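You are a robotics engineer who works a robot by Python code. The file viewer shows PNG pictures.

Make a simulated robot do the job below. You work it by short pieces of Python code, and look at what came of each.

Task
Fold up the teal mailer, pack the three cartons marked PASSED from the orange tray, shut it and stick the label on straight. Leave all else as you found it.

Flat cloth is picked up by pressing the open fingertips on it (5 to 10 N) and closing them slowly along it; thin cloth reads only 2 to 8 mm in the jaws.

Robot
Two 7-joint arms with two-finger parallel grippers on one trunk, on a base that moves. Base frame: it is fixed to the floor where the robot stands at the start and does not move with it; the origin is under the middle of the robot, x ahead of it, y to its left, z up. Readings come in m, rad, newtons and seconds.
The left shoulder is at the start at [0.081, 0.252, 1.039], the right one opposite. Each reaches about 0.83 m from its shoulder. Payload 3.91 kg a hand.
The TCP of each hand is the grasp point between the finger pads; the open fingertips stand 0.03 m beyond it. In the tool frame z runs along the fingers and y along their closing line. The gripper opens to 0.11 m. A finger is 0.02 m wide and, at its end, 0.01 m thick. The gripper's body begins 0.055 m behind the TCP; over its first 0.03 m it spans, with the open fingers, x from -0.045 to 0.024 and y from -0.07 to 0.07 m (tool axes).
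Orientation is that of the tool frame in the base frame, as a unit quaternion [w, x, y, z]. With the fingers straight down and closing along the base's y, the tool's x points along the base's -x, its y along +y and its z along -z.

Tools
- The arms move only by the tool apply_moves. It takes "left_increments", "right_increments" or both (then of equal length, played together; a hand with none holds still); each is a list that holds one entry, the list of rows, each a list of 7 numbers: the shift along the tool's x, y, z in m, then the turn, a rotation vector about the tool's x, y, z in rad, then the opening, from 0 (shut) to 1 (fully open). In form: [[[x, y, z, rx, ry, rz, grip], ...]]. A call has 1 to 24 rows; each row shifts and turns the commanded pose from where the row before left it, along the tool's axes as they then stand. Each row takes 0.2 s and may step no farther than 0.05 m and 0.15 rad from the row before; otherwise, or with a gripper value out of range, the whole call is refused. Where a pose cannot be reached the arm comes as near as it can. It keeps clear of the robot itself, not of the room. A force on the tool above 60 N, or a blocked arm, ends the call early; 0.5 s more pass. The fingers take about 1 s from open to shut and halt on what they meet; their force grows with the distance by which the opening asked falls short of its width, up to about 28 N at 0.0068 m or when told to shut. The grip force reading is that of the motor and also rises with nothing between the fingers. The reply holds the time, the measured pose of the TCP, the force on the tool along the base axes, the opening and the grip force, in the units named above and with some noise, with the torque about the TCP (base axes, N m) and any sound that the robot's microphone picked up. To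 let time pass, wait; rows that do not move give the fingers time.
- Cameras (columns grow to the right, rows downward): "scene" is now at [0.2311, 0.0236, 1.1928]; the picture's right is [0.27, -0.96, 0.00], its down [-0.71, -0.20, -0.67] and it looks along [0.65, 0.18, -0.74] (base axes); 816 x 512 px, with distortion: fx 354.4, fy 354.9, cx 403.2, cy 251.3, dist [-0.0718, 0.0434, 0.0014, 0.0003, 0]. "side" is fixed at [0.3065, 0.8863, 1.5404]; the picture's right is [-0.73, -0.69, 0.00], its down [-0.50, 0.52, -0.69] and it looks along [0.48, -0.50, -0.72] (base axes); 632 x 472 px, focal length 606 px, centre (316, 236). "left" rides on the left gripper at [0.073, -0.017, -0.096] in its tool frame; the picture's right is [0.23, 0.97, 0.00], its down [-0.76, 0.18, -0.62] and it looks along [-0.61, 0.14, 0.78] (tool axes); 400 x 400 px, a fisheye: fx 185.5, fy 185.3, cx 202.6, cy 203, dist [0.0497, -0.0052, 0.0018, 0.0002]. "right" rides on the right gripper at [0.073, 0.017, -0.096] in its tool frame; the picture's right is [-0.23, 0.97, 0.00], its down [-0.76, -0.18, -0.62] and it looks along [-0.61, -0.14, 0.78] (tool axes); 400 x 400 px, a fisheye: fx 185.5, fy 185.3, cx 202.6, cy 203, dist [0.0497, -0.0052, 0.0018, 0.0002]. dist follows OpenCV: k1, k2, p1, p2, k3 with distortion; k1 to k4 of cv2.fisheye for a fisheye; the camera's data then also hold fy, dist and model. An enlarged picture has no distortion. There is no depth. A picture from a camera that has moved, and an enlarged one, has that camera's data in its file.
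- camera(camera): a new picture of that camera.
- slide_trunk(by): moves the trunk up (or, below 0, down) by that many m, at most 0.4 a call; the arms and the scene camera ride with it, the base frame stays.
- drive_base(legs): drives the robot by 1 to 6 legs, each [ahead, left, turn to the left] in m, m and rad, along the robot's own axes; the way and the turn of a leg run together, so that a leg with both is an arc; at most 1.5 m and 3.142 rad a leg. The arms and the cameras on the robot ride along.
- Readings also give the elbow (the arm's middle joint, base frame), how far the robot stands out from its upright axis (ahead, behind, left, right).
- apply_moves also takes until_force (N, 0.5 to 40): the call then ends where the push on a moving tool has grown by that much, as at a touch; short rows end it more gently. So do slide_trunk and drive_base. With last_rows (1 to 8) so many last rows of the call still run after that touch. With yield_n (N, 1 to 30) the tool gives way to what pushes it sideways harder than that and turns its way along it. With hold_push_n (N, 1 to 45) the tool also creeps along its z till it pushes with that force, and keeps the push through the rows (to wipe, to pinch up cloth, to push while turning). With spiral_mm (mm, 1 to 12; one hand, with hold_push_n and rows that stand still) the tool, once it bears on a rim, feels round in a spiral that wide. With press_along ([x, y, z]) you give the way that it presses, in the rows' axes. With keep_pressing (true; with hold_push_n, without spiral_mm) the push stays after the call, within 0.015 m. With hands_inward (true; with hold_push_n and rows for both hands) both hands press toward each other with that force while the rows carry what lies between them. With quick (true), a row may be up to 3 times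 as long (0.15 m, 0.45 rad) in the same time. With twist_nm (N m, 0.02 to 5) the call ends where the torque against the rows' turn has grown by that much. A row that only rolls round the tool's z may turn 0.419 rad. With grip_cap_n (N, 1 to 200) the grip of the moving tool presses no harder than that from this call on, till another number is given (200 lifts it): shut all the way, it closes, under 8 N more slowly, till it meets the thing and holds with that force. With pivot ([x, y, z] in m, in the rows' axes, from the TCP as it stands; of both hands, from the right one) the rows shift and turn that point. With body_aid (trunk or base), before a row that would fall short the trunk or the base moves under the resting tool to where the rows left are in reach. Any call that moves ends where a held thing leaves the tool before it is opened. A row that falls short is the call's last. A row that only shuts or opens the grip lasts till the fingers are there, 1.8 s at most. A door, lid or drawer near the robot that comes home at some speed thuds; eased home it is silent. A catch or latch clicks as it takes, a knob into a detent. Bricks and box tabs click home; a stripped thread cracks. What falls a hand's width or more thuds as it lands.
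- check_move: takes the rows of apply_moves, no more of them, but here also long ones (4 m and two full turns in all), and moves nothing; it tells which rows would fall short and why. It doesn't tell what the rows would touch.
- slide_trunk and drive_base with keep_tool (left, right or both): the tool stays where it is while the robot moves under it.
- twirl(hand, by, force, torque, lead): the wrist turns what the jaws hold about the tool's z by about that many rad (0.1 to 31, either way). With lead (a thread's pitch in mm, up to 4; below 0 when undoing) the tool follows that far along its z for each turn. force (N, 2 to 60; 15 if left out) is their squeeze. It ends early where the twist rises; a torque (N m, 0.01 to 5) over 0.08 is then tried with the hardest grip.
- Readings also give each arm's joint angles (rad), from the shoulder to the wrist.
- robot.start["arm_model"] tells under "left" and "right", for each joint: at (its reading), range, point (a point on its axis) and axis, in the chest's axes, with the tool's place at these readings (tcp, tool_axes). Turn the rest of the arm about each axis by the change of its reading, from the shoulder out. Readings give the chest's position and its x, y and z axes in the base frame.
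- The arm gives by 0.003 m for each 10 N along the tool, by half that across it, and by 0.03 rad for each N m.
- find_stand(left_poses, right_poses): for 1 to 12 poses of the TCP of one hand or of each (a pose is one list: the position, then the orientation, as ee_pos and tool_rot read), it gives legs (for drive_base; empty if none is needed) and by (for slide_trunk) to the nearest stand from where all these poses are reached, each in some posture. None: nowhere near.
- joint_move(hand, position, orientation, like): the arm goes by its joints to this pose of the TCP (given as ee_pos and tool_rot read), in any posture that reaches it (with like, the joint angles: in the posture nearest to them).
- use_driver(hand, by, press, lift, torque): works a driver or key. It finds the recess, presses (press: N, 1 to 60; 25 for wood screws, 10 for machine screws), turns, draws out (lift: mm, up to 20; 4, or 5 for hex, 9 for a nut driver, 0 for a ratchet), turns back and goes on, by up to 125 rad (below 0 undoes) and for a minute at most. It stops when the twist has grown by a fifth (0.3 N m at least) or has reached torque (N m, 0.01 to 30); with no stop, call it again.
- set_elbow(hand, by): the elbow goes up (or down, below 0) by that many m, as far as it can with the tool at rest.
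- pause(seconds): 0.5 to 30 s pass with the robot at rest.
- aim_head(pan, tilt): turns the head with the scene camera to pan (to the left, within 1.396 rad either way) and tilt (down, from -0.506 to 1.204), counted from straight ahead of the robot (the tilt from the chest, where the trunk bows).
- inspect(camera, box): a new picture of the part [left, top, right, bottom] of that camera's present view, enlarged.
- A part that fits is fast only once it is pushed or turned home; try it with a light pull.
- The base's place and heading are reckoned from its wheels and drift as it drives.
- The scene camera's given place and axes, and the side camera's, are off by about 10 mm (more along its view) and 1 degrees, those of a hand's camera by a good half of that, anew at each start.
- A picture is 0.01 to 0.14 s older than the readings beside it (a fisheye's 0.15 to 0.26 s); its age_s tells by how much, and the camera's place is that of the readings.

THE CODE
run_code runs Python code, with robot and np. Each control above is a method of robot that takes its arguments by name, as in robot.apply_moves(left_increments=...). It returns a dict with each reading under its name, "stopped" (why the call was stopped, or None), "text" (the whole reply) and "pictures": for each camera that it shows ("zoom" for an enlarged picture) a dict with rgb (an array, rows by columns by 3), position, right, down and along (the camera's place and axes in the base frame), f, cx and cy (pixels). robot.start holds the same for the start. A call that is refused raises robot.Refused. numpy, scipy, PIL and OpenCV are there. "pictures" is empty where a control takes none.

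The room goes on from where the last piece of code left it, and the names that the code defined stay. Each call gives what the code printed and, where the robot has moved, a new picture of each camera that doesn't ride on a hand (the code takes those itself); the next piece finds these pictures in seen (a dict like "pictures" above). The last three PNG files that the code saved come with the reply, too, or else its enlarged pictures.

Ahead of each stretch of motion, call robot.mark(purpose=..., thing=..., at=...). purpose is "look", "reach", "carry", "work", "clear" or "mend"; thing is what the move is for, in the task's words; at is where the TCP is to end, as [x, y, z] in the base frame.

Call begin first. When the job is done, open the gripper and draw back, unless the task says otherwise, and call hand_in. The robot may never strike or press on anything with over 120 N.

Request:
begin()

```text
The code runs in /workdir/runs/start0.
t: 0.0
left_ee_pos: [0.4669, 0.374, 1.0092]
left_tool_rot: [0.0, 0.0, 1.0, 0.0]
left_force: [0.2, 0.3, 0.3]
left_moment: [0.03, -0.01, -0.05]
left_gripper_width: 0.11
left_finger_force: 0.1
left_joint angles: [0.096, 2.152, 0.658, 1.84, 2.082, -1.515, 0.578]
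left_elbow: [0.1952, 0.5184, 1.2004]
right_ee_pos: [0.4554, -0.0703, 0.9574]
right_tool_rot: [0.0, 0.0, 1.0, -0.001]
right_force: [-1.0, 0.3, 0.0]
right_moment: [0.02, 0.02, 0.01]
right_gripper_width: 0.1102
right_finger_force: 0.1
right_joint angles: [2.042, 0.361, -1.103, 1.866, -1.553, 2.009, -1.66]
right_elbow: [0.4003, -0.3445, 1.0151]
trunk travel left (down, up): [-0.3, 0.214]
robot x, y, heading: [0.0053, 0.0028, -0.001]
stands out: [0.518, 0.316, 0.6, 0.414]
chest position: [0.0636, -0.0014, 1.0487]
chest axes: [[0.8328, 0.0, -0.5536], [0.0, 1.0, 0.0], [0.5536, 0.0, 0.8328]]
head pan, tilt: [0.269, 0.834]
at 0 s; pictures: scene, side
```

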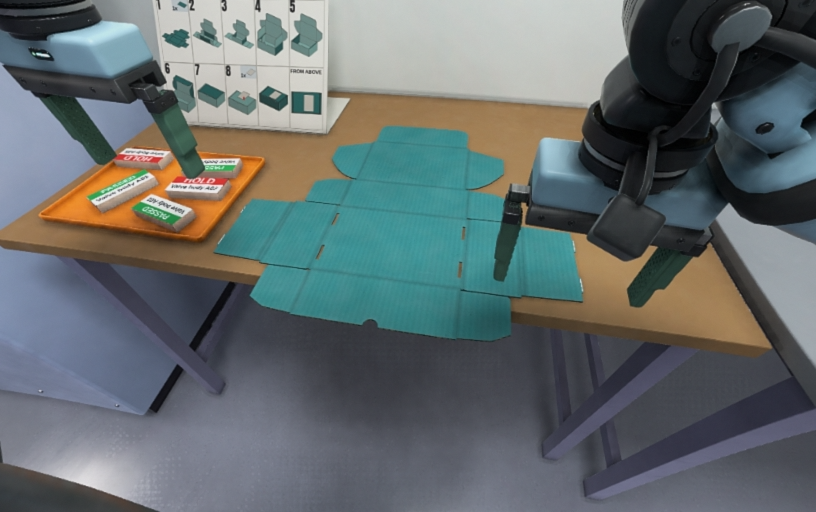

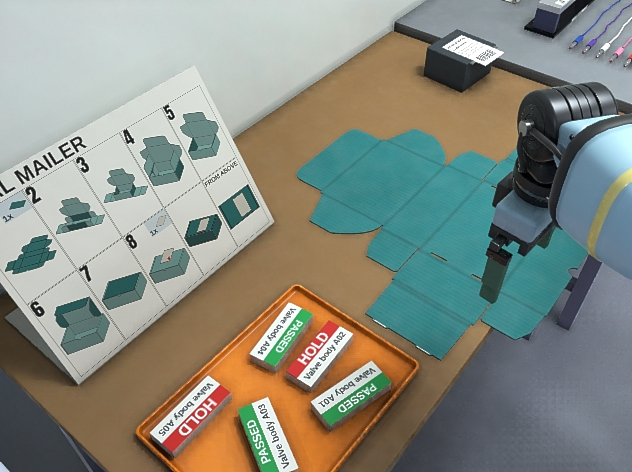

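```python
from PIL import Image
import cv2, json
print(robot.start.keys())
for k,v in robot.start['pictures'].items():
    print(k,{a:b for a,b in v.items() if a!='rgb'})
def save(p,name):
    Image.fromarray(np.asarray(p['rgb']).astype(np.uint8)).save(name)
r=robot.inspect(camera='side',box=[0,60,280,390]); save(r['pictures']['zoom'],'a.png'); print(r['pictures']['zoom']['rgb'].shape)
r=robot.inspect(camera='scene',box=[150,0,350,140]); save(r['pictures']['zoom'],'b.png')
r=robot.inspect(camera='scene',box=[200,110,600,360]); save(r['pictures']['zoom'],'c.png')
print(r['text'])
print(robot.start['arm_model'])
```

```text
dict_keys(['stopped', 'text', 't', 'left_ee_pos', 'left_tool_rot', 'left_force', 'left_moment', 'left_gripper_width', 'left_finger_force', 'left_joint angles', 'left_elbow', 'right_ee_pos', 'right_tool_rot', 'right_force', 'right_moment', 'right_gripper_width', 'right_finger_force', 'right_joint angles', 'right_elbow', 'trunk travel left (down, up)', 'robot x, y, heading', 'stands out', 'chest position', 'chest axes', 'head pan, tilt', 'pictures', 'arm_model'])
scene {'position': array([0.2311, 0.0236, 1.1928]), 'right': array([ 0.2653, -0.9642,  0.    ]), 'down': array([-0.7147, -0.1967, -0.6712]), 'along': array([ 0.6472,  0.1781, -0.7412]), 'f': 354.4, 'cx': 403.2, 'cy': 251.3, 'fy': 354.9, 'dist': array([-0.0718,  0.0434,  0.0014,  0.0003,  0.    ]), 'model': 'radial', 'age_s': 0.121}
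right {'position': array([ 0.3817, -0.0538,  1.0534]), 'right': array([0.2279, 0.9737, 0.0014]), 'down': array([ 0.7603, -0.1788,  0.6245]), 'along': array([ 0.6083, -0.1413, -0.781 ]), 'f': 185.5, 'cx': 202.6, 'cy': 203.0, 'fy': 185.3, 'dist': array([ 0.0497, -0.0052,  0.0018,  0.0002]), 'model': 'fisheye', 'age_s': 0.186}
left {'position': array([0.3961, 0.3576, 1.107 ]), 'right': array([-0.2263,  0.974 ,  0.0013]), 'down': array([0.761 , 0.1761, 0.6245]), 'along': array([ 0.608 ,  0.1423, -0.781 ]), 'f': 185.5, 'cx': 202.6, 'cy': 203.0, 'fy': 185.3, 'dist': array([ 0.0497, -0.0052,  0.0018,  0.0002]), 'model': 'fisheye', 'age_s': 0.17}
side {'position': array([0.3065, 0.8863, 1.5404]), 'right': array([-0.7263, -0.6874,  0.    ]), 'down': array([-0.4955,  0.5235, -0.6932]), 'along': array([ 0.4765, -0.5034, -0.7208]), 'f': 606.0, 'cx': 316.0, 'cy': 236.0, 'age_s': 0.11}
(472, 632, 3)
1.99 times; it has an f, cx and cy of its own
{'left': {'at': [0.09599, 2.15234, 0.65747, 1.83923, 2.08165, -1.51564, 0.57735], 'range': [[-1.15192, 2.96706], [-0.40143, 2.56563], [-2.56563, 2.56563], [0.03491, 2.51327], [-2.86234, 2.86234], [-2.00713, 2.00713], [-3.00197, 3.00197]], 'point': [[0.02, 0.182, 0.0], [0.02, 0.252, 0.0], [0.0147, 0.3354, 0.0546], [0.0247, 0.52, 0.1995], [0.1004, 0.4879, 0.2611], [0.2522, 0.374, 0.3485], [0.2827, 0.3739, 0.3027]], 'axis': [[0.0, -1.0, 0.0], [0.9954, 0.0, 0.0958], [0.0526, -0.8356, -0.5469], [0.6717, 0.4348, -0.5998], [-0.7264, 0.5453, -0.4182], [-0.4551, -0.8377, -0.3018], [-0.5542, 0.0012, 0.8324]], 'slides': [False, False, False, False, False, False, False], 'tcp': [0.3575, 0.3737, 0.1903], 'tool_axes': [[-0.8324, 0.0004, -0.5542], [0.001, 1.0, -0.0008], [0.5542, -0.0012, -0.8324]]}, 'right': {'at': [2.04273, 0.36111, -1.10357, 1.86488, -1.55334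, 2.00975, -1.65946], 'range': [[-1.15192, 2.96706], [-0.40143, 2.56563], [-2.56563, 2.56563], [0.03491, 2.51327], [-2.86234, 2.86234], [-2.00713, 2.00713], [-3.00197, 3.00197]], 'point': [[0.02, -0.182, 0.0], [0.02, -0.252, 0.0], [0.1032, -0.2873, 0.0425], [0.2996, -0.3446, 0.1579], [0.3076, -0.2588, 0.2139], [0.2724, -0.0704, 0.297], [0.3029, -0.0704, 0.2513]], 'axis': [[0.0, -1.0, 0.0], [0.4546, 0.0, -0.8907], [0.8332, -0.3534, 0.4253], [-0.5477, -0.4213, 0.7229], [-0.1686, 0.9018, 0.3979], [-0.829, 0.0887, -0.5522], [0.5544, -0.0004, -0.8323]], 'slides': [False, False, False, False, False, False, False], 'tcp': [0.3777, -0.0705, 0.1389], 'tool_axes': [[-0.8323, 0.0002, -0.5544], [0.0004, 1.0, -0.0003], [0.5544, -0.0004, -0.8323]]}}
at 0 s; pictures: a.png, b.png, c.png
```

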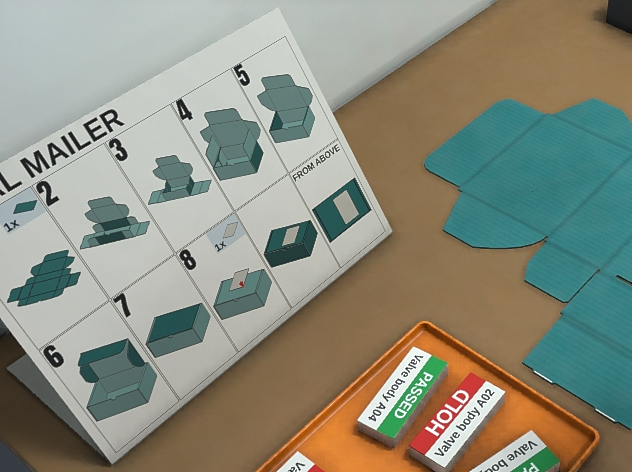

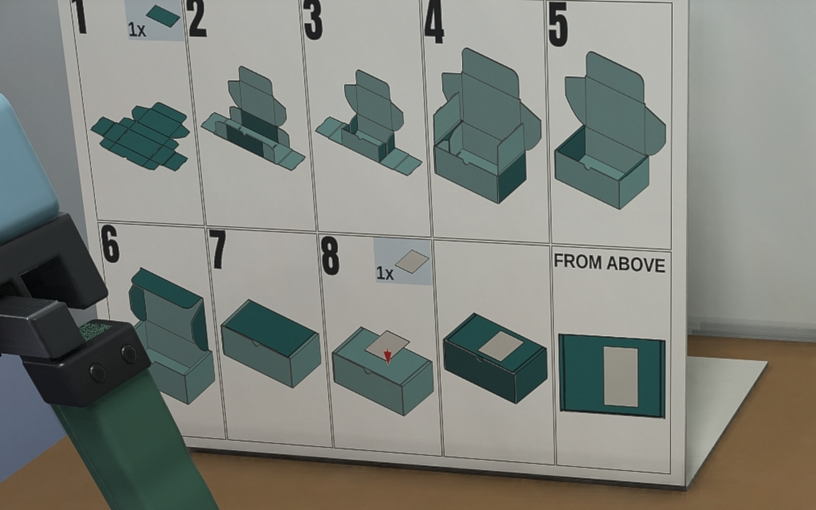

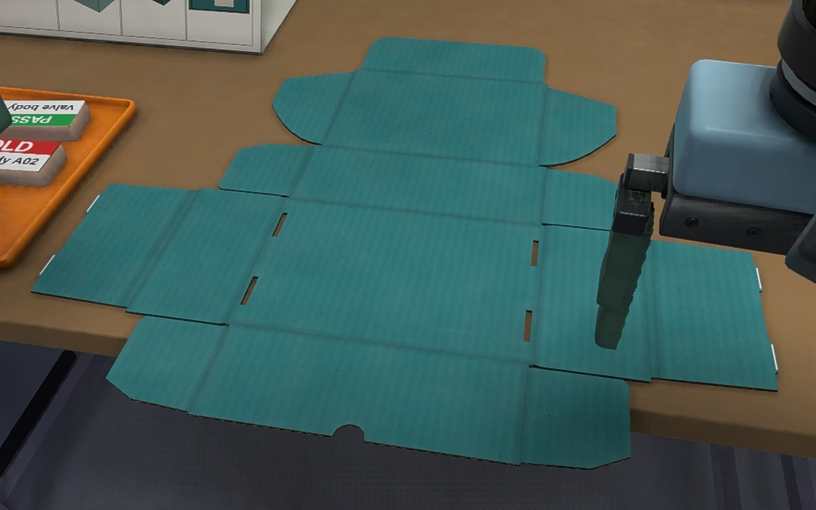

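```python
r=robot.inspect(camera='scene',box=[190,0,290,62]); save(r['pictures']['zoom'],'a.png')
r=robot.inspect(camera='scene',box=[245,0,345,62]); save(r['pictures']['zoom'],'b.png')
r=robot.inspect(camera='scene',box=[235,60,335,122]); save(r['pictures']['zoom'],'c.png')
```

```text
at 0 s; pictures: a.png, b.png, c.png
```

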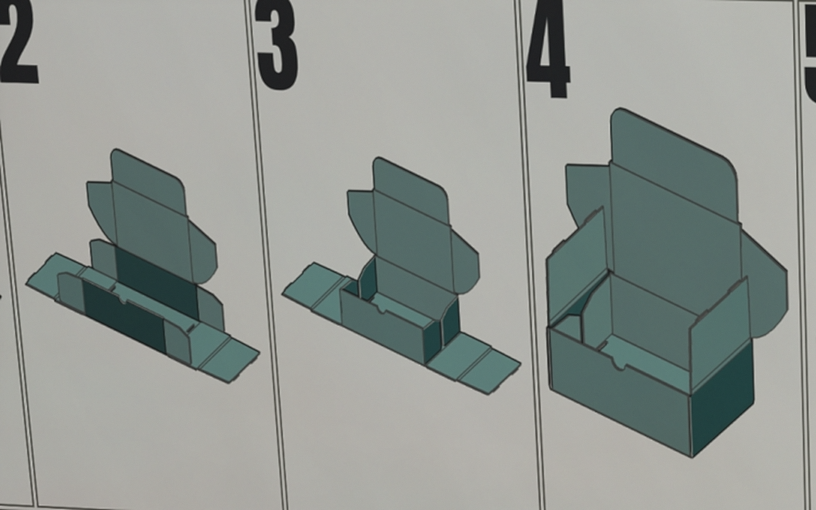

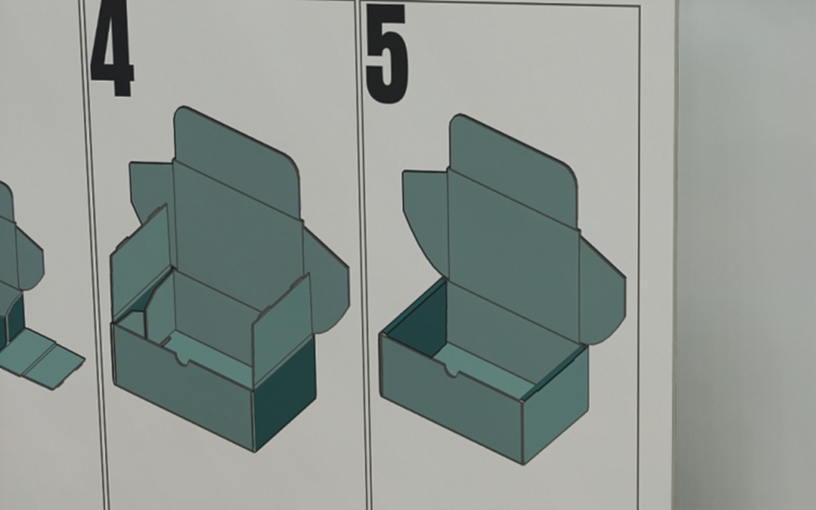

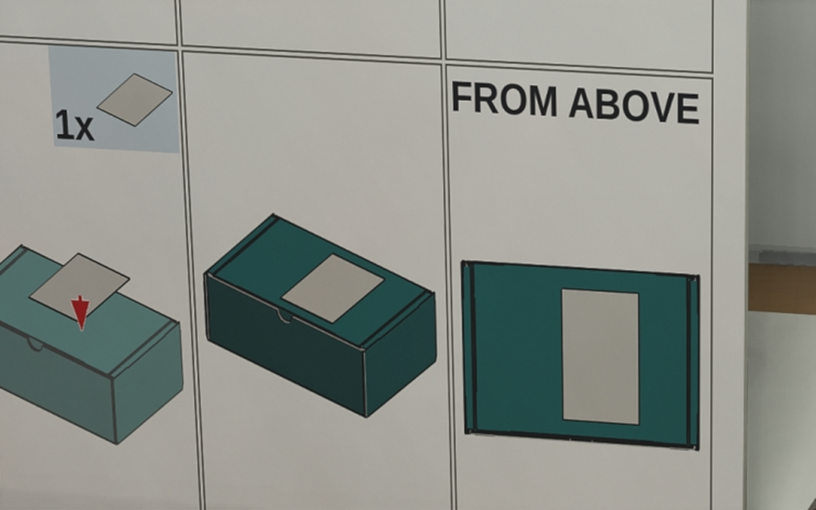

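```python
r=robot.inspect(camera='side',box=[30,240,170,370]); save(r['pictures']['zoom'],'a.png')
r=robot.inspect(camera='side',box=[400,10,530,110]); save(r['pictures']['zoom'],'b.png')
r=robot.inspect(camera='side',box=[280,110,630,380]); save(r['pictures']['zoom'],'c.png')
```

```text
at 0 s; pictures: a.png, b.png, c.png
```

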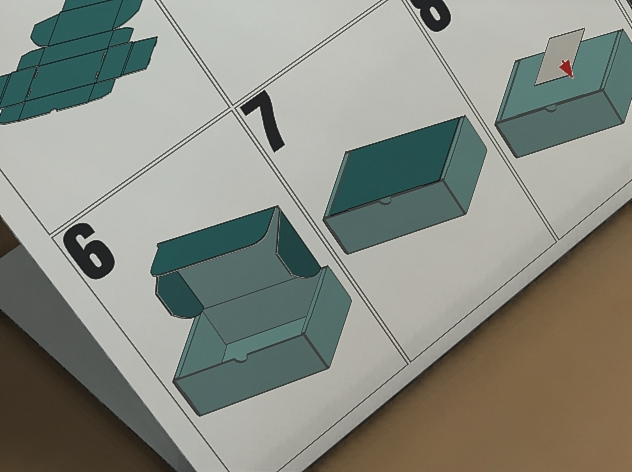

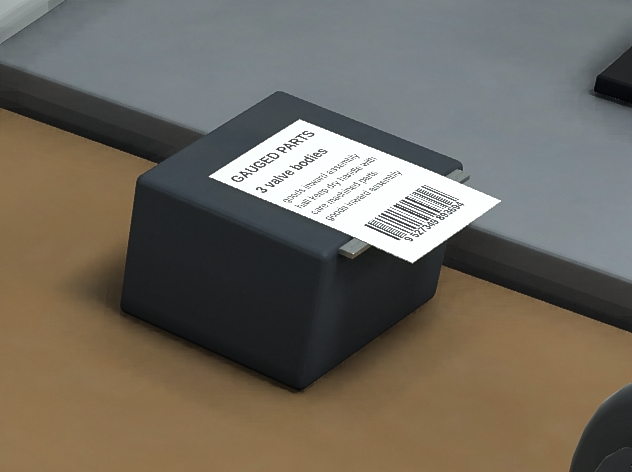

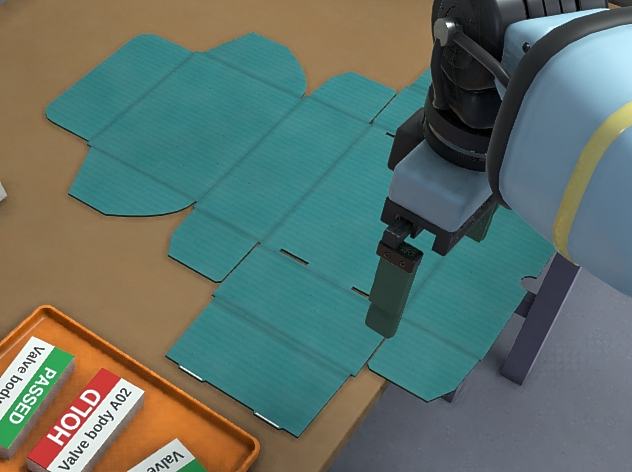

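```python
for c in ['left','right']:
    r=robot.camera(camera=c); p=r['pictures'][c]
    Image.fromarray(np.asarray(p['rgb']).astype(np.uint8)).resize((800,800),Image.LANCZOS).save(c+'.png')
```

```text
at 0 s; pictures: left.png, right.png
```

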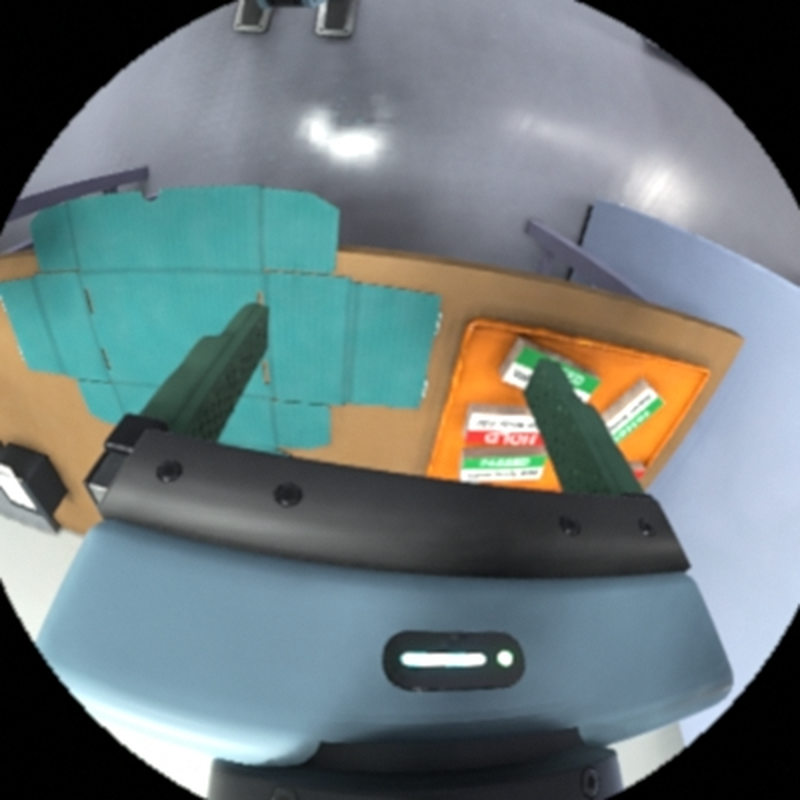

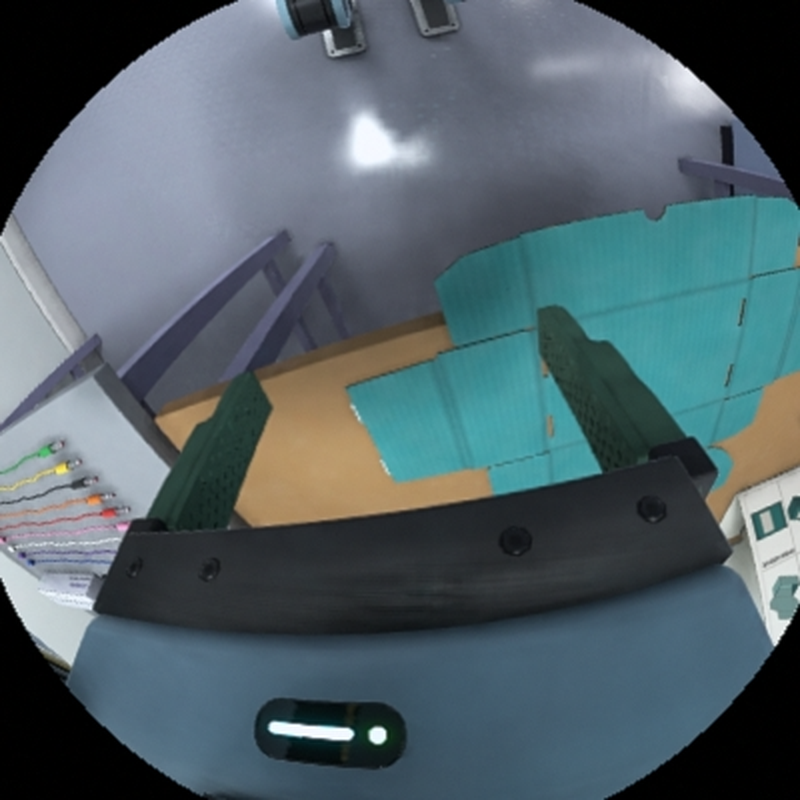

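```python
from scipy.spatial.transform import Rotation as Rot
from scipy.optimize import least_squares
def camR(p): 
    M=np.array([p['right'],p['down'],p['along']],float).T
    U,S,Vt=np.linalg.svd(M); return U@Vt
def Kmat(p): return np.array([[p['f'],0,p['cx']],[0,p.get('fy',p['f']),p['cy']],[0,0,1.]])
def ray(p,u,v):
    pt=np.array([[[u,v]]],float)
    if p.get('model')=='fisheye':
        x=(u-p['cx'])/p['f']; y=(v-p['cy'])/p['fy']; td=np.hypot(x,y); k=p['dist']; th=td
        for _ in range(20): th=td/(1+k[0]*th**2+k[1]*th**4+k[2]*th**6+k[3]*th**8)
        d=np.array([np.sin(th)*x/max(td,1e-9),np.sin(th)*y/max(td,1e-9),np.cos(th)])
    elif 'dist' in p and p['dist'] is not None:
        n=cv2.undistortPoints(pt,Kmat(p),np.array(p['dist'],float))[0,0]; d=np.array([n[0],n[1],1])
    else: d=np.array([(u-p['cx'])/p['f'],(v-p['cy'])/p.get('fy',p['f']),1])
    d=camR(p)@d; return np.array(p['position'],float),d/np.linalg.norm(d)
def proj(p,X):
    X=np.atleast_2d(np.array(X,float)); c=(X-np.array(p['position']))@camR(p)
    if p.get('model')=='fisheye':
        r=np.hypot(c[:,0],c[:,1]); th=np.arctan2(r,c[:,2]); k=p['dist']; td=th*(1+k[0]*th**2+k[1]*th**4+k[2]*th**6+k[3]*th**8)
        return np.c_[p['cx']+p['f']*td*c[:,0]/r,p['cy']+p['fy']*td*c[:,1]/r]
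    D=np.array(p['dist'],float) if p.get('dist') is not None else np.zeros(5)
    return cv2.projectPoints(c,np.zeros(3),np.zeros(3),Kmat(p),D)[0][:,0]
def onz(p,u,v,z):
    o,d=ray(p,u,v); return o+d*(z-o[2])/d[2]
def tri(rs):
    A=np.zeros((3,3));b=np.zeros(3)
    for o,d in rs:
        M=np.eye(3)-np.outer(d,d);A+=M;b+=M@o
    X=np.linalg.solve(A,b); return X,[float(np.linalg.norm(np.cross(X-o,d))) for o,d in rs]
np.set_printoptions(precision=4,suppress=True,linewidth=160)
Z={}
def zoom(cam,box,name):
    r=robot.inspect(camera=cam,box=[int(b) for b in box]); p=r['pictures']['zoom']; Z[name]=p; save(p,name+'.png'); return p
S0=robot.start['pictures']
zoom('scene',[205,170,405,330],'s1'); zoom('scene',[400,190,600,350],'s2'); zoom('scene',[315,110,515,225],'s3')
print({a:b for a,b in Z['s1'].items() if a!='rgb'})
```

```text
{'position': array([0.2311, 0.0236, 1.1928]), 'right': array([ 0.2653, -0.9642,  0.    ]), 'down': array([-0.7147, -0.1967, -0.6712]), 'along': array([ 0.6472,  0.1781, -0.7412]), 'f': 1107.2, 'cx': 721.9, 'cy': 259.8, 'age_s': 0.121}
at 0 s; pictures: s1.png, s2.png, s3.png
```

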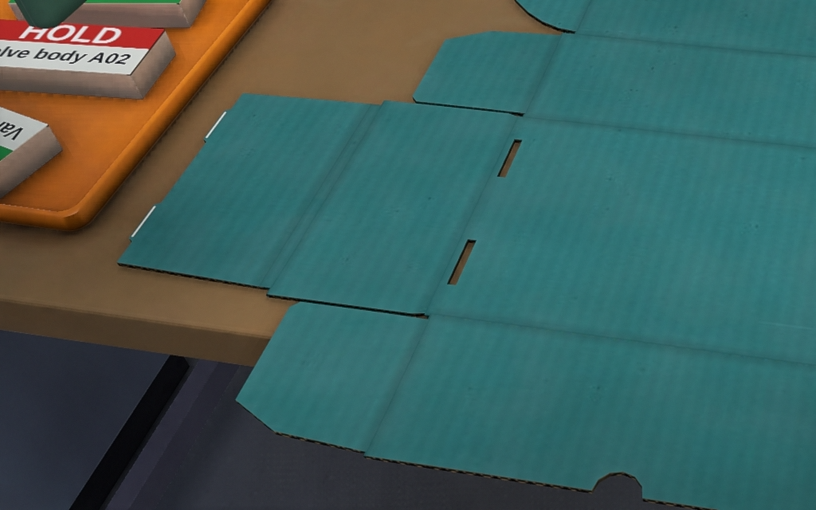

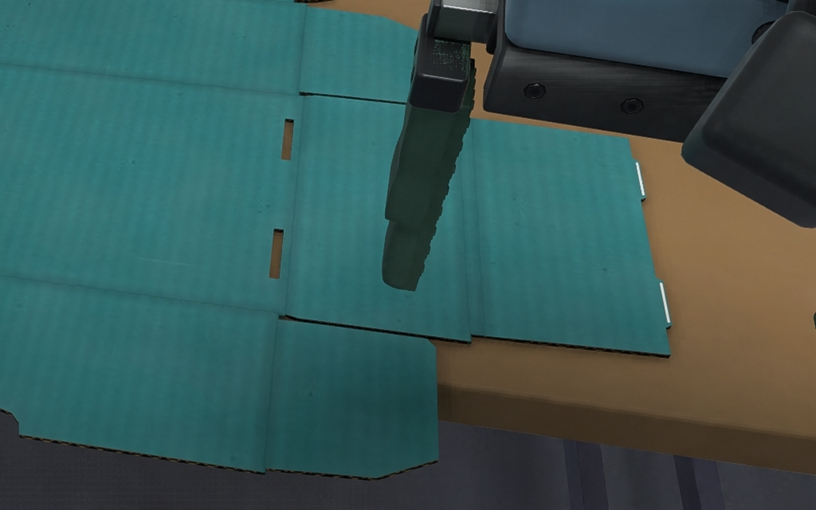

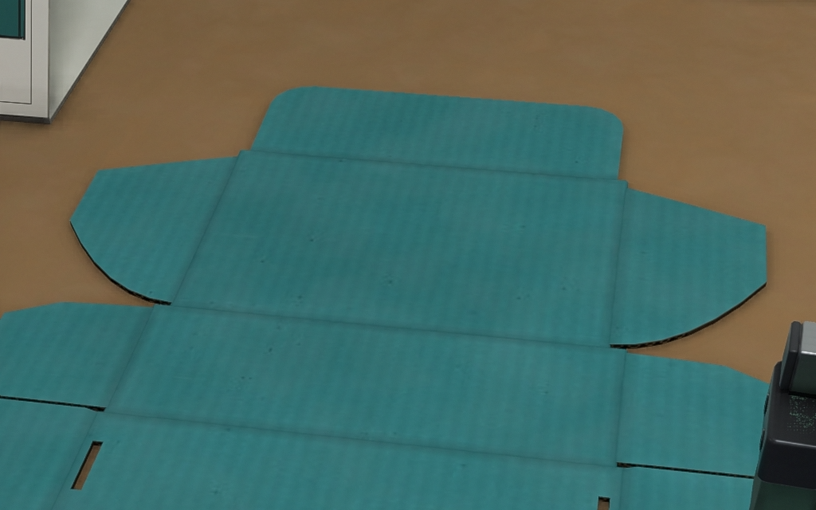

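```python
zoom('side',[350,230,550,380],'d1'); zoom('side',[290,115,510,280],'d2'); zoom('side',[120,270,430,472],'d3')
```

```text
at 0 s; pictures: d1.png, d2.png, d3.png
```

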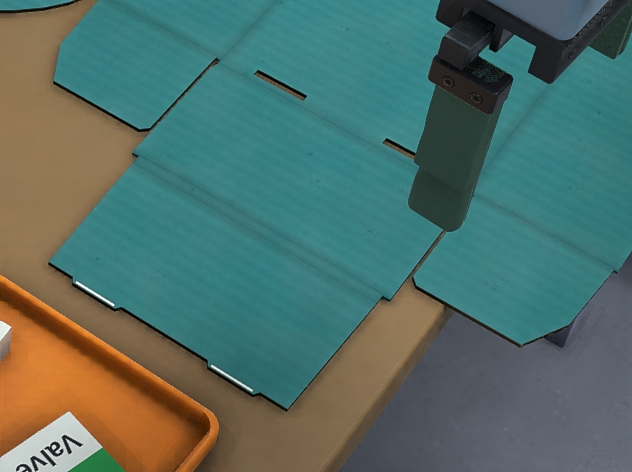

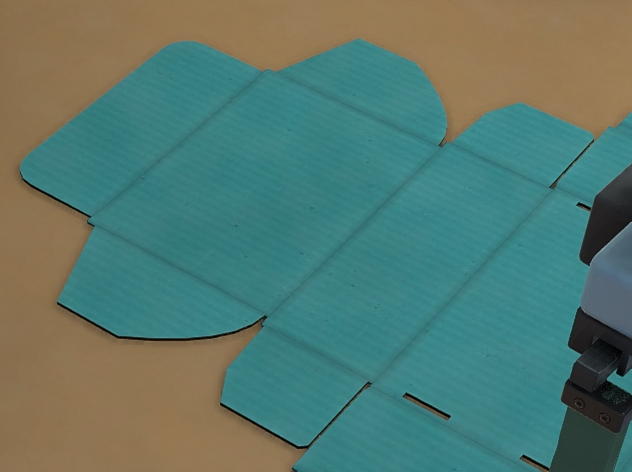

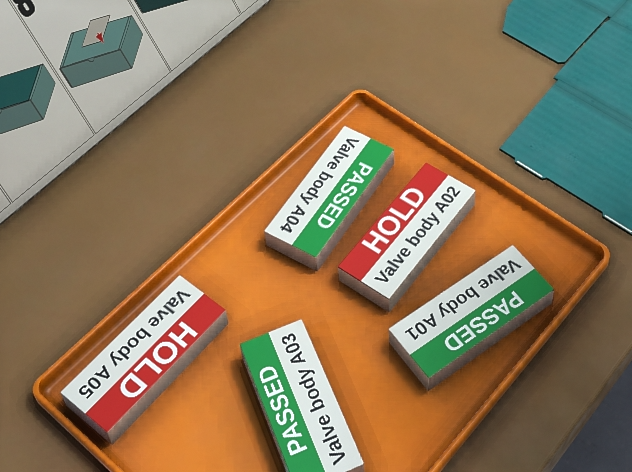

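```python
pairs={
'Linner_front':(('s1',118,263),('d1',287,407)),
'Linner_back':(('s1',242,94),('d1',49,262)),
'Lwalltop_front':(('s1',268,294),('d1',389,299)),
'Lwalltop_back':(('s1',384,100),('d1',133,154)),
'base_backL':(('s1',523,114),('d1',218,59)),
'earFL_tip':(('s1',236,400),('d1',521,344)),
'frontwall_topL':(('s1',365,456),('d1',617,271)),
'lid_frontL':(('s3',241,151),('d2',88,220)),
'lid_frontR':(('s3',627,181),('d2',268,69)),
'lid_backL':(('s3',171,303),('d2',266,316)),
'lid_backR':(('s3',611,346),('d2',441,146)),
'base_backR':(('s3',618,464),('d2',552,187)),
'dustL':(('s3',98,170),('d2',57,301)),
'dustR':(('s3',766,226),('d2',358,39)),
}
for k,(a,b) in pairs.items():
    X,e=tri([ray(Z[a[0]],a[1],a[2]),ray(Z[b[0]],b[1],b[2])]); print(k,X,np.round(e,4))
```

```text
Linner_front [0.5064 0.4121 0.7822] [0.001 0.001]
Linner_back [0.6396 0.4243 0.7821] [0.0009 0.0009]
Lwalltop_front [0.5065 0.3285 0.7831] [0.0019 0.0019]
Lwalltop_back [0.6535 0.3415 0.7833] [0.0022 0.0022]
base_backL [0.6609 0.259  0.7853] [0.0023 0.0023]
earFL_tip [0.4466 0.3085 0.7843] [0.002 0.002]
frontwall_topL [0.4349 0.239  0.7848] [0.0023 0.0023]
lid_frontL [0.8801 0.2691 0.7849] [0.0015 0.0015]
lid_frontR [0.8958 0.0646 0.7887] [0.0035 0.0035]
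lid_backL [0.741  0.2577 0.7851] [0.0023 0.0023]
lid_backR [0.756  0.0519 0.7896] [0.0035 0.0035]
base_backR [0.678  0.0372 0.7901] [0.0035 0.0035]
dustL [0.8432 0.3366 0.7841] [0.0015 0.0015]
dustR [ 0.8705 -0.0077  0.7898] [0.004 0.004]
at 0 s; pictures: none, as the robot has not moved
```

```python
zoom('scene',[20,70,220,195],'f1'); zoom('scene',[470,190,700,330],'f2'); zoom('side',[455,190,585,310],'f3')
st=robot.start
def toolR(q): return Rot.from_quat([q[1],q[2],q[3],q[0]]).as_matrix()
for h in ['left','right']:
    p=np.array(st[h+'_ee_pos']);R=toolR(st[h+'_tool_rot'])
    for s in [1,-1]:
        pts=[p+R@np.array([x,s*y,0.03]) for x in (0.01,-0.01) for y in (0.055,0.065)]
        for n in ['f1','f2','f3']:
            uv=proj(Z[n],pts)
            if (uv>0).all() and (uv[:,0]<816).all() and (uv[:,1]<512).all():
                print(h,s,n,uv.round(0).tolist())
```

```text
left 1 f1 [[322.0, 374.0], [292.0, 369.0], [382.0, 335.0], [353.0, 330.0]]
left 1 f3 [[206.0, 434.0], [187.0, 454.0], [148.0, 398.0], [130.0, 417.0]]
left -1 f1 [[668.0, 439.0], [702.0, 445.0], [719.0, 396.0], [751.0, 401.0]]
left -1 f3 [[392.0, 236.0], [408.0, 219.0], [336.0, 204.0], [352.0, 188.0]]
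right 1 f2 [[119.0, 346.0], [82.0, 339.0], [125.0, 291.0], [89.0, 284.0]]
right -1 f2 [[557.0, 438.0], [600.0, 447.0], [546.0, 376.0], [586.0, 384.0]]
at 0 s; pictures: f1.png, f2.png, f3.png
```

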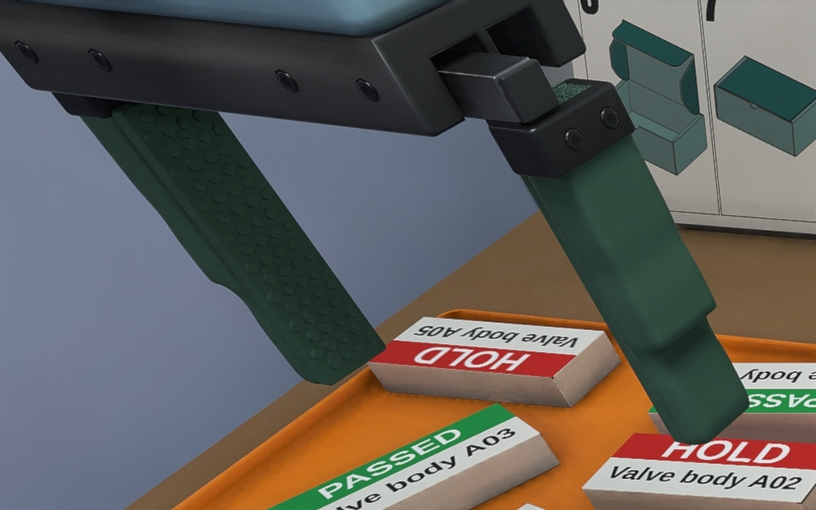

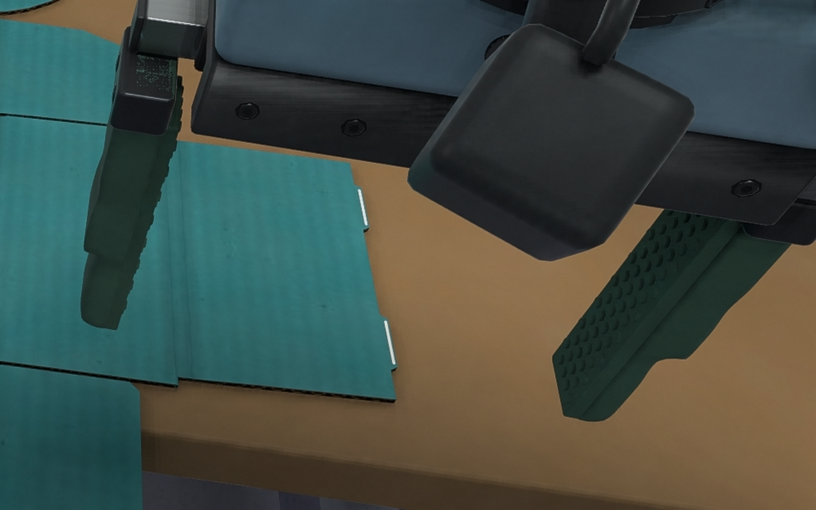

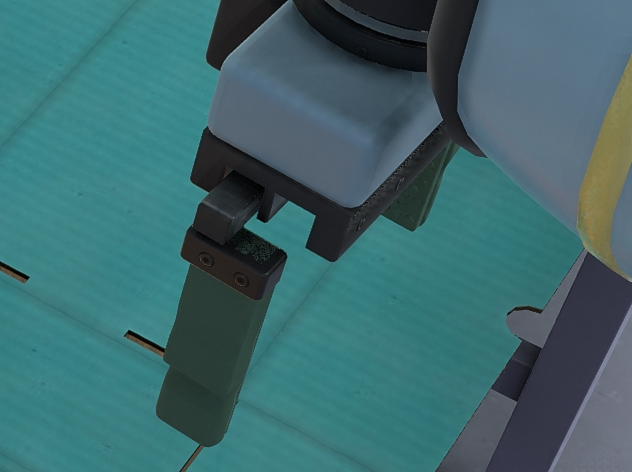

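```python
zoom('left',[90,80,240,230],'l1'); zoom('right',[160,110,310,260],'r1'); zoom('right',[270,80,400,230],'r2')
print({a:b for a,b in Z['l1'].items() if a!='rgb'},Z['l1']['rgb'].shape)
```

```text
{'position': array([0.3961, 0.3576, 1.107 ]), 'right': array([-0.2263,  0.974 ,  0.0013]), 'down': array([0.761 , 0.1761, 0.6245]), 'along': array([ 0.608 ,  0.1423, -0.781 ]), 'f': 385.8, 'cx': 308.4, 'cy': 336.4, 'age_s': 0.17} (400, 400, 3)
at 0 s; pictures: l1.png, r1.png, r2.png
```

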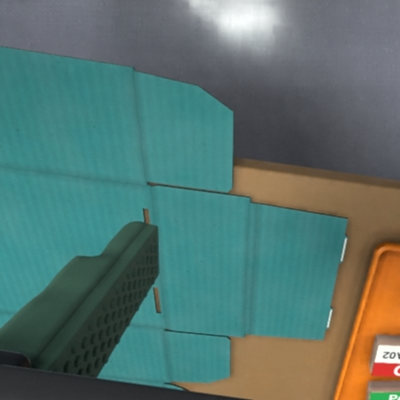

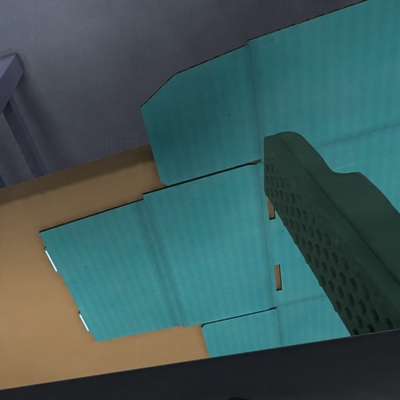

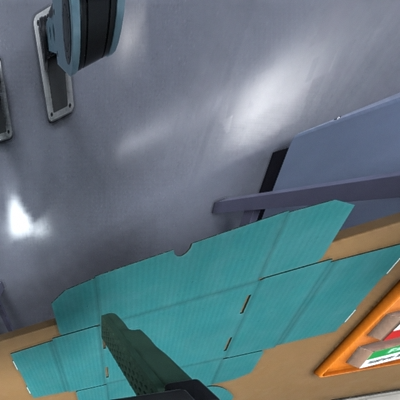

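```python
camof={'s1':'scene','s2':'scene','s3':'scene','f1':'scene','f2':'scene','d1':'side','d2':'side','d3':'side','f3':'side','l1':'left','r1':'right','r2':'right'}
# name, side(+1 left,-1 right), picture,u,v
OB=[
('inF',1,'s1',118,263),('inF',1,'d1',287,407),('inF',1,'l1',348,217.5),('inF',-1,'s2',670,354),('inF',-1,'r1',39,233),
('inB',1,'s1',242,94),('inB',1,'d1',49,262),('inB',1,'l1',324,340),('inB',-1,'s2',629,139),('inB',-1,'r1',96,341),
('wtF',1,'s1',268,294),('wtF',1,'d1',389,298),('wtF',1,'l1',250,197),('wtF',-1,'s2',471,341),('wtF',-1,'r1',142,195),
('wtB',1,'s1',384,100),('wtB',1,'d1',133,154),
('cB',1,'s1',523,115),('cB',1,'d1',218,59),('cB',1,'s3',104,409),('cB',-1,'s3',618,464),('cB',-1,'d2',552,187),('cB',-1,'s2',300,93),('cB',1,'d2',370,383),
('cF',1,'s1',428,316),('cF',-1,'s2',279,317),('cF',1,'l1',148,184),
('earT',1,'s1',236,400),('earT',1,'d1',521,344),('earT',1,'l1',233,111),('earT',-1,'s2',438,461),('earT',-1,'r1',140,107),('earT',1,'r2',354,205),
('fwT',1,'s1',365,456),('fwT',1,'d1',617,271),('fwT',1,'l1',134,67),('fwT',-1,'s2',265,471),('fwT',-1,'r1',247,41),
('lidF',1,'s3',241,151),('lidF',1,'d2',88,220),('lidF',-1,'s3',627,181),('lidF',-1,'d2',268,69),
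('lidB',1,'s3',171,303),('lidB',1,'d2',266,316),('lidB',-1,'s3',611,346),('lidB',-1,'d2',441,146),
('dust',1,'s3',98,170),('dust',1,'d2',57,301),('dust',-1,'s3',766,226),('dust',-1,'d2',358,39),
('dust2',1,'s3',71,221),('dust2',1,'d2',119,335),('dust2',-1,'s3',767,284),
('slotB',1,'s1',510,158.5),('slotB',1,'d1',281,85),('slotB',-1,'s2',288,139.5),('slotB',1,'l1',157,300),('slotB',-1,'r1',278,277),
('slotF',1,'s1',461.5,262),('slotF',-1,'s2',276.5,253.5),
]
names=sorted(set(o[0] for o in OB))
def tip(h,s,x,y=0.055): return np.array(st[h+'_ee_pos'])+toolR(st[h+'_tool_rot'])@np.array([x,s*y,0.03])
FO=[(tip('left',1,0),'f1',359,366.5),(tip('right',-1,0),'f2',558,386),(tip('right',1,0.01),'f2',118,330),(tip('left',-1,0,0.064),'f1',724,424),(tip('left',1,0,0.064),'f3',181,430)]
cams=['scene','side','left','right']
def corr(p,c6):
    q=dict(p);R=camR(p);q['position']=np.array(p['position'])+R@c6[:3];R2=R@Rot.from_rotvec(c6[3:]).as_matrix()
    q['right'],q['down'],q['along']=R2.T;return q
def Rz(a): return Rot.from_rotvec([0,0,a]).as_matrix()
x0=[0.59,0.14,0.08,0.785]+[0]*24
for n in names:
    o=[o for o in OB if o[0]==n][0];X=Rz(0.08).T@(onz(Z[o[2]],o[3],o[4],0.785)-np.array([0.59,0.14,0.785]));x0+=[X[0],abs(X[1])]
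def res(x,verbose=False):
    C={c:x[4+6*i:10+6*i] for i,c in enumerate(cams)};P={n:corr(Z[n],C[camof[n]]) for n in camof};r=[]
    for n,s,pic,u,v in OB:
        i=names.index(n);X=np.array([x[0],x[1],x[3]])+Rz(x[2])@np.array([x[28+2*i],s*x[29+2*i],0])
        e=(proj(P[pic],X)[0]-[u,v]); r+=list(e/1.3)
        if verbose and abs(e).max()>2: print(n,s,pic,e)
    for X,pic,u,v in FO:
        e=proj(P[pic],X)[0]-[u,v]; r+=list(e/4)
        if verbose: print('finger',pic,e)
    for c in cams:
        k=1 if c in('scene','side') else 0.55
        r+=list(C[c][:3]/(np.array([0.006,0.006,0.01])*k))+list(C[c][3:]/(0.011*k))
    r.append((x[28+2*names.index('cB')]+x[28+2*names.index('cF')])/1e-4)
    return np.array(r)
sol=least_squares(res,x0,x_scale=0.01);x=sol.x;res(x,True)
cov=np.linalg.inv(sol.jac.T@sol.jac)
print('pose',x[:4],np.sqrt(np.diag(cov))[:4],sol.cost)
CC={c:x[4+6*i:10+6*i] for i,c in enumerate(cams)};print(CC)
for i,n in enumerate(names):print(n,x[28+2*i:30+2*i])
B0=x[:4].copy()
```

```text
finger f1 [ 0.778  -1.2448]
finger f2 [-0.9637  0.0214]
finger f2 [0.3753 1.2884]
finger f1 [-0.6828  0.961 ]
finger f3 [-0.415   0.7792]
pose [0.6032 0.1442 0.0859 0.7809] [0.0015 0.0006 0.0023 0.0012] 16.773085356914983
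{'scene': array([ 0.0054,  0.0055,  0.0006,  0.0074, -0.013 ,  0.0132]), 'side': array([-0.0003,  0.0006, -0.012 ,  0.0017, -0.0116,  0.0017]), 'left': array([-0.0003, -0.0018, -0.0024,  0.0041, -0.0026,  0.0061]), 'right': array([ 0.0048, -0.0017,  0.0082,  0.0032,  0.0025,  0.004 ])}
cB [0.0759 0.1136]
cF [-0.0759  0.1134]
dust [0.268  0.1765]
dust2 [0.2182 0.1762]
earT [-0.1375  0.182 ]
fwT [-0.1549  0.113 ]
inB [0.0678 0.283 ]
inF [-0.0682  0.2822]
lidB [0.1569 0.1055]
lidF [0.2997 0.1049]
slotB [0.0389 0.1092]
slotF [-0.0393  0.1094]
wtB [0.0748 0.1981]
wtF [-0.0752  0.1973]
at 0 s; pictures: none, as the robot has not moved
```

```python
def fix(p,cam): return corr(p,CC[cam])
def b2w(B,uvw): return np.array([B[0],B[1],B[3]])+np.array(uvw,float)@Rz(B[2]).T
def w2b(B,X): return (np.array(X,float)-np.array([B[0],B[1],B[3]]))@Rz(B[2])
def rectify(p,B,ur,vr,w=0,sc=2000,grid=0.02):
    us=np.arange(ur[1],ur[0],-1/sc);vs=np.arange(vr[1],vr[0],-1/sc)
    U,V=np.meshgrid(us,vs,indexing='ij');X=b2w(B,np.c_[U.ravel(),V.ravel(),np.full(U.size,w)])
    uv=proj(p,X).reshape(U.shape+(2,)).astype(np.float32)
    im=cv2.remap(np.asarray(p['rgb']).astype(np.uint8),uv[...,0],uv[...,1],cv2.INTER_CUBIC)
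    return im
def ticks(im,ur,vr,sc=2000,grid=0.02):
    im=np.ascontiguousarray(im)
    for u in np.arange(np.ceil(ur[0]/grid)*grid,ur[1],grid):
        y=int(round((ur[1]-u)*sc));cv2.putText(im,'%d'%round(u*1000),(2,y+4),0,0.35,(255,255,0),1)
        for v in np.arange(np.ceil(vr[0]/grid)*grid,vr[1],grid):
            xx=int(round((vr[1]-v)*sc));cv2.circle(im,(xx,y),1,(255,255,0),-1)
    for v in np.arange(np.ceil(vr[0]/grid)*grid,vr[1],grid):
        xx=int(round((vr[1]-v)*sc));cv2.putText(im,'%d'%round(v*1000),(xx-12,12),0,0.35,(255,255,0),1)
    return im
ur=(-0.18,0.38);vr=(-0.31,0.31)
ims=[rectify(fix(Z[n],'scene'),B0,ur,vr) for n in ['s3','s2','s1']]
out=np.zeros_like(ims[0])
for im in ims:
    m=cv2.erode((im.sum(2)>0).astype(np.uint8),np.ones((7,7)))>0; out[m]=im[m]
out=np.clip((out.astype(float)-40)*1.8,0,255).astype(np.uint8)
Image.fromarray(ticks(out,ur,vr)).save('a.png')
sc_=fix(S0['scene'],'scene');sd_=fix(S0['side'],'side')
for n,u,v in [('s1',0,298),('s1',270,337),('s2',440,383),('s2',810,436)]:
    X=onz(fix(Z[n],'scene'),u,v,0.778);print('edge',X,w2b(B0,X))
for nm,u,v in [('tableFL',0,240),('tableFR',771,346),('backL',335,93),('backR',590,108),('boardR',328,133),('boardL',190,127),('boardRb',350,98),('trayBR',266,159),('trayFR',203,238),('trayFL',40,215)]:
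    X=onz(sc_,u,v,0.778);print(nm,X,w2b(B0,X))
for nm,u,v in [('printer',461,92),('printer2',424,76),('printer3',490,72),('tableBR',395,31)]:
    X=onz(sd_,u,v,0.778);print(nm,X,w2b(B0,X))
```

```text
edge [0.4774 0.4649 0.778 ] [-0.0978  0.3303 -0.0029]
edge [0.4891 0.3207 0.778 ] [-0.0985  0.1856 -0.0029]
edge [ 0.5216 -0.0477  0.778 ] [-0.0978 -0.1842 -0.0029]
edge [ 0.5338 -0.1967  0.778 ] [-0.0983 -0.3337 -0.0029]
tableFL [0.4469 0.7995 0.778 ] [-0.0994  0.6663 -0.0029]
tableFR [ 0.5508 -0.3677  0.778 ] [-0.0961 -0.5055 -0.0029]
backL [1.118  0.4649 0.778 ] [ 0.5404  0.2754 -0.0029]
backR [ 1.1886 -0.2061  0.778 ] [ 0.5532 -0.3992 -0.0029]
boardR [0.9079 0.3929 0.778 ] [ 0.325   0.2216 -0.0029]
boardL [0.8636 0.747  0.778 ] [ 0.3112  0.5783 -0.0029]
boardRb [1.0963 0.4118 0.778 ] [ 0.5143  0.2243 -0.0029]
trayBR [0.7768 0.4798 0.778 ] [ 0.2018  0.3195 -0.0029]
trayFR [0.5369 0.4607 0.778 ] [-0.0389  0.321  -0.0029]
trayFL [0.5136 0.7995 0.778 ] [-0.033   0.6606 -0.0029]
printer [ 0.8962 -0.1954  0.778 ] [ 0.2628 -0.3635 -0.0029]
printer2 [ 0.9989 -0.1929  0.778 ] [ 0.3653 -0.3698 -0.0029]
printer3 [ 0.8949 -0.3139  0.778 ] [ 0.2514 -0.4814 -0.0029]
tableBR [ 1.1865 -0.3183  0.778 ] [ 0.5415 -0.5109 -0.0029]
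at 0 s; pictures: a.png
```

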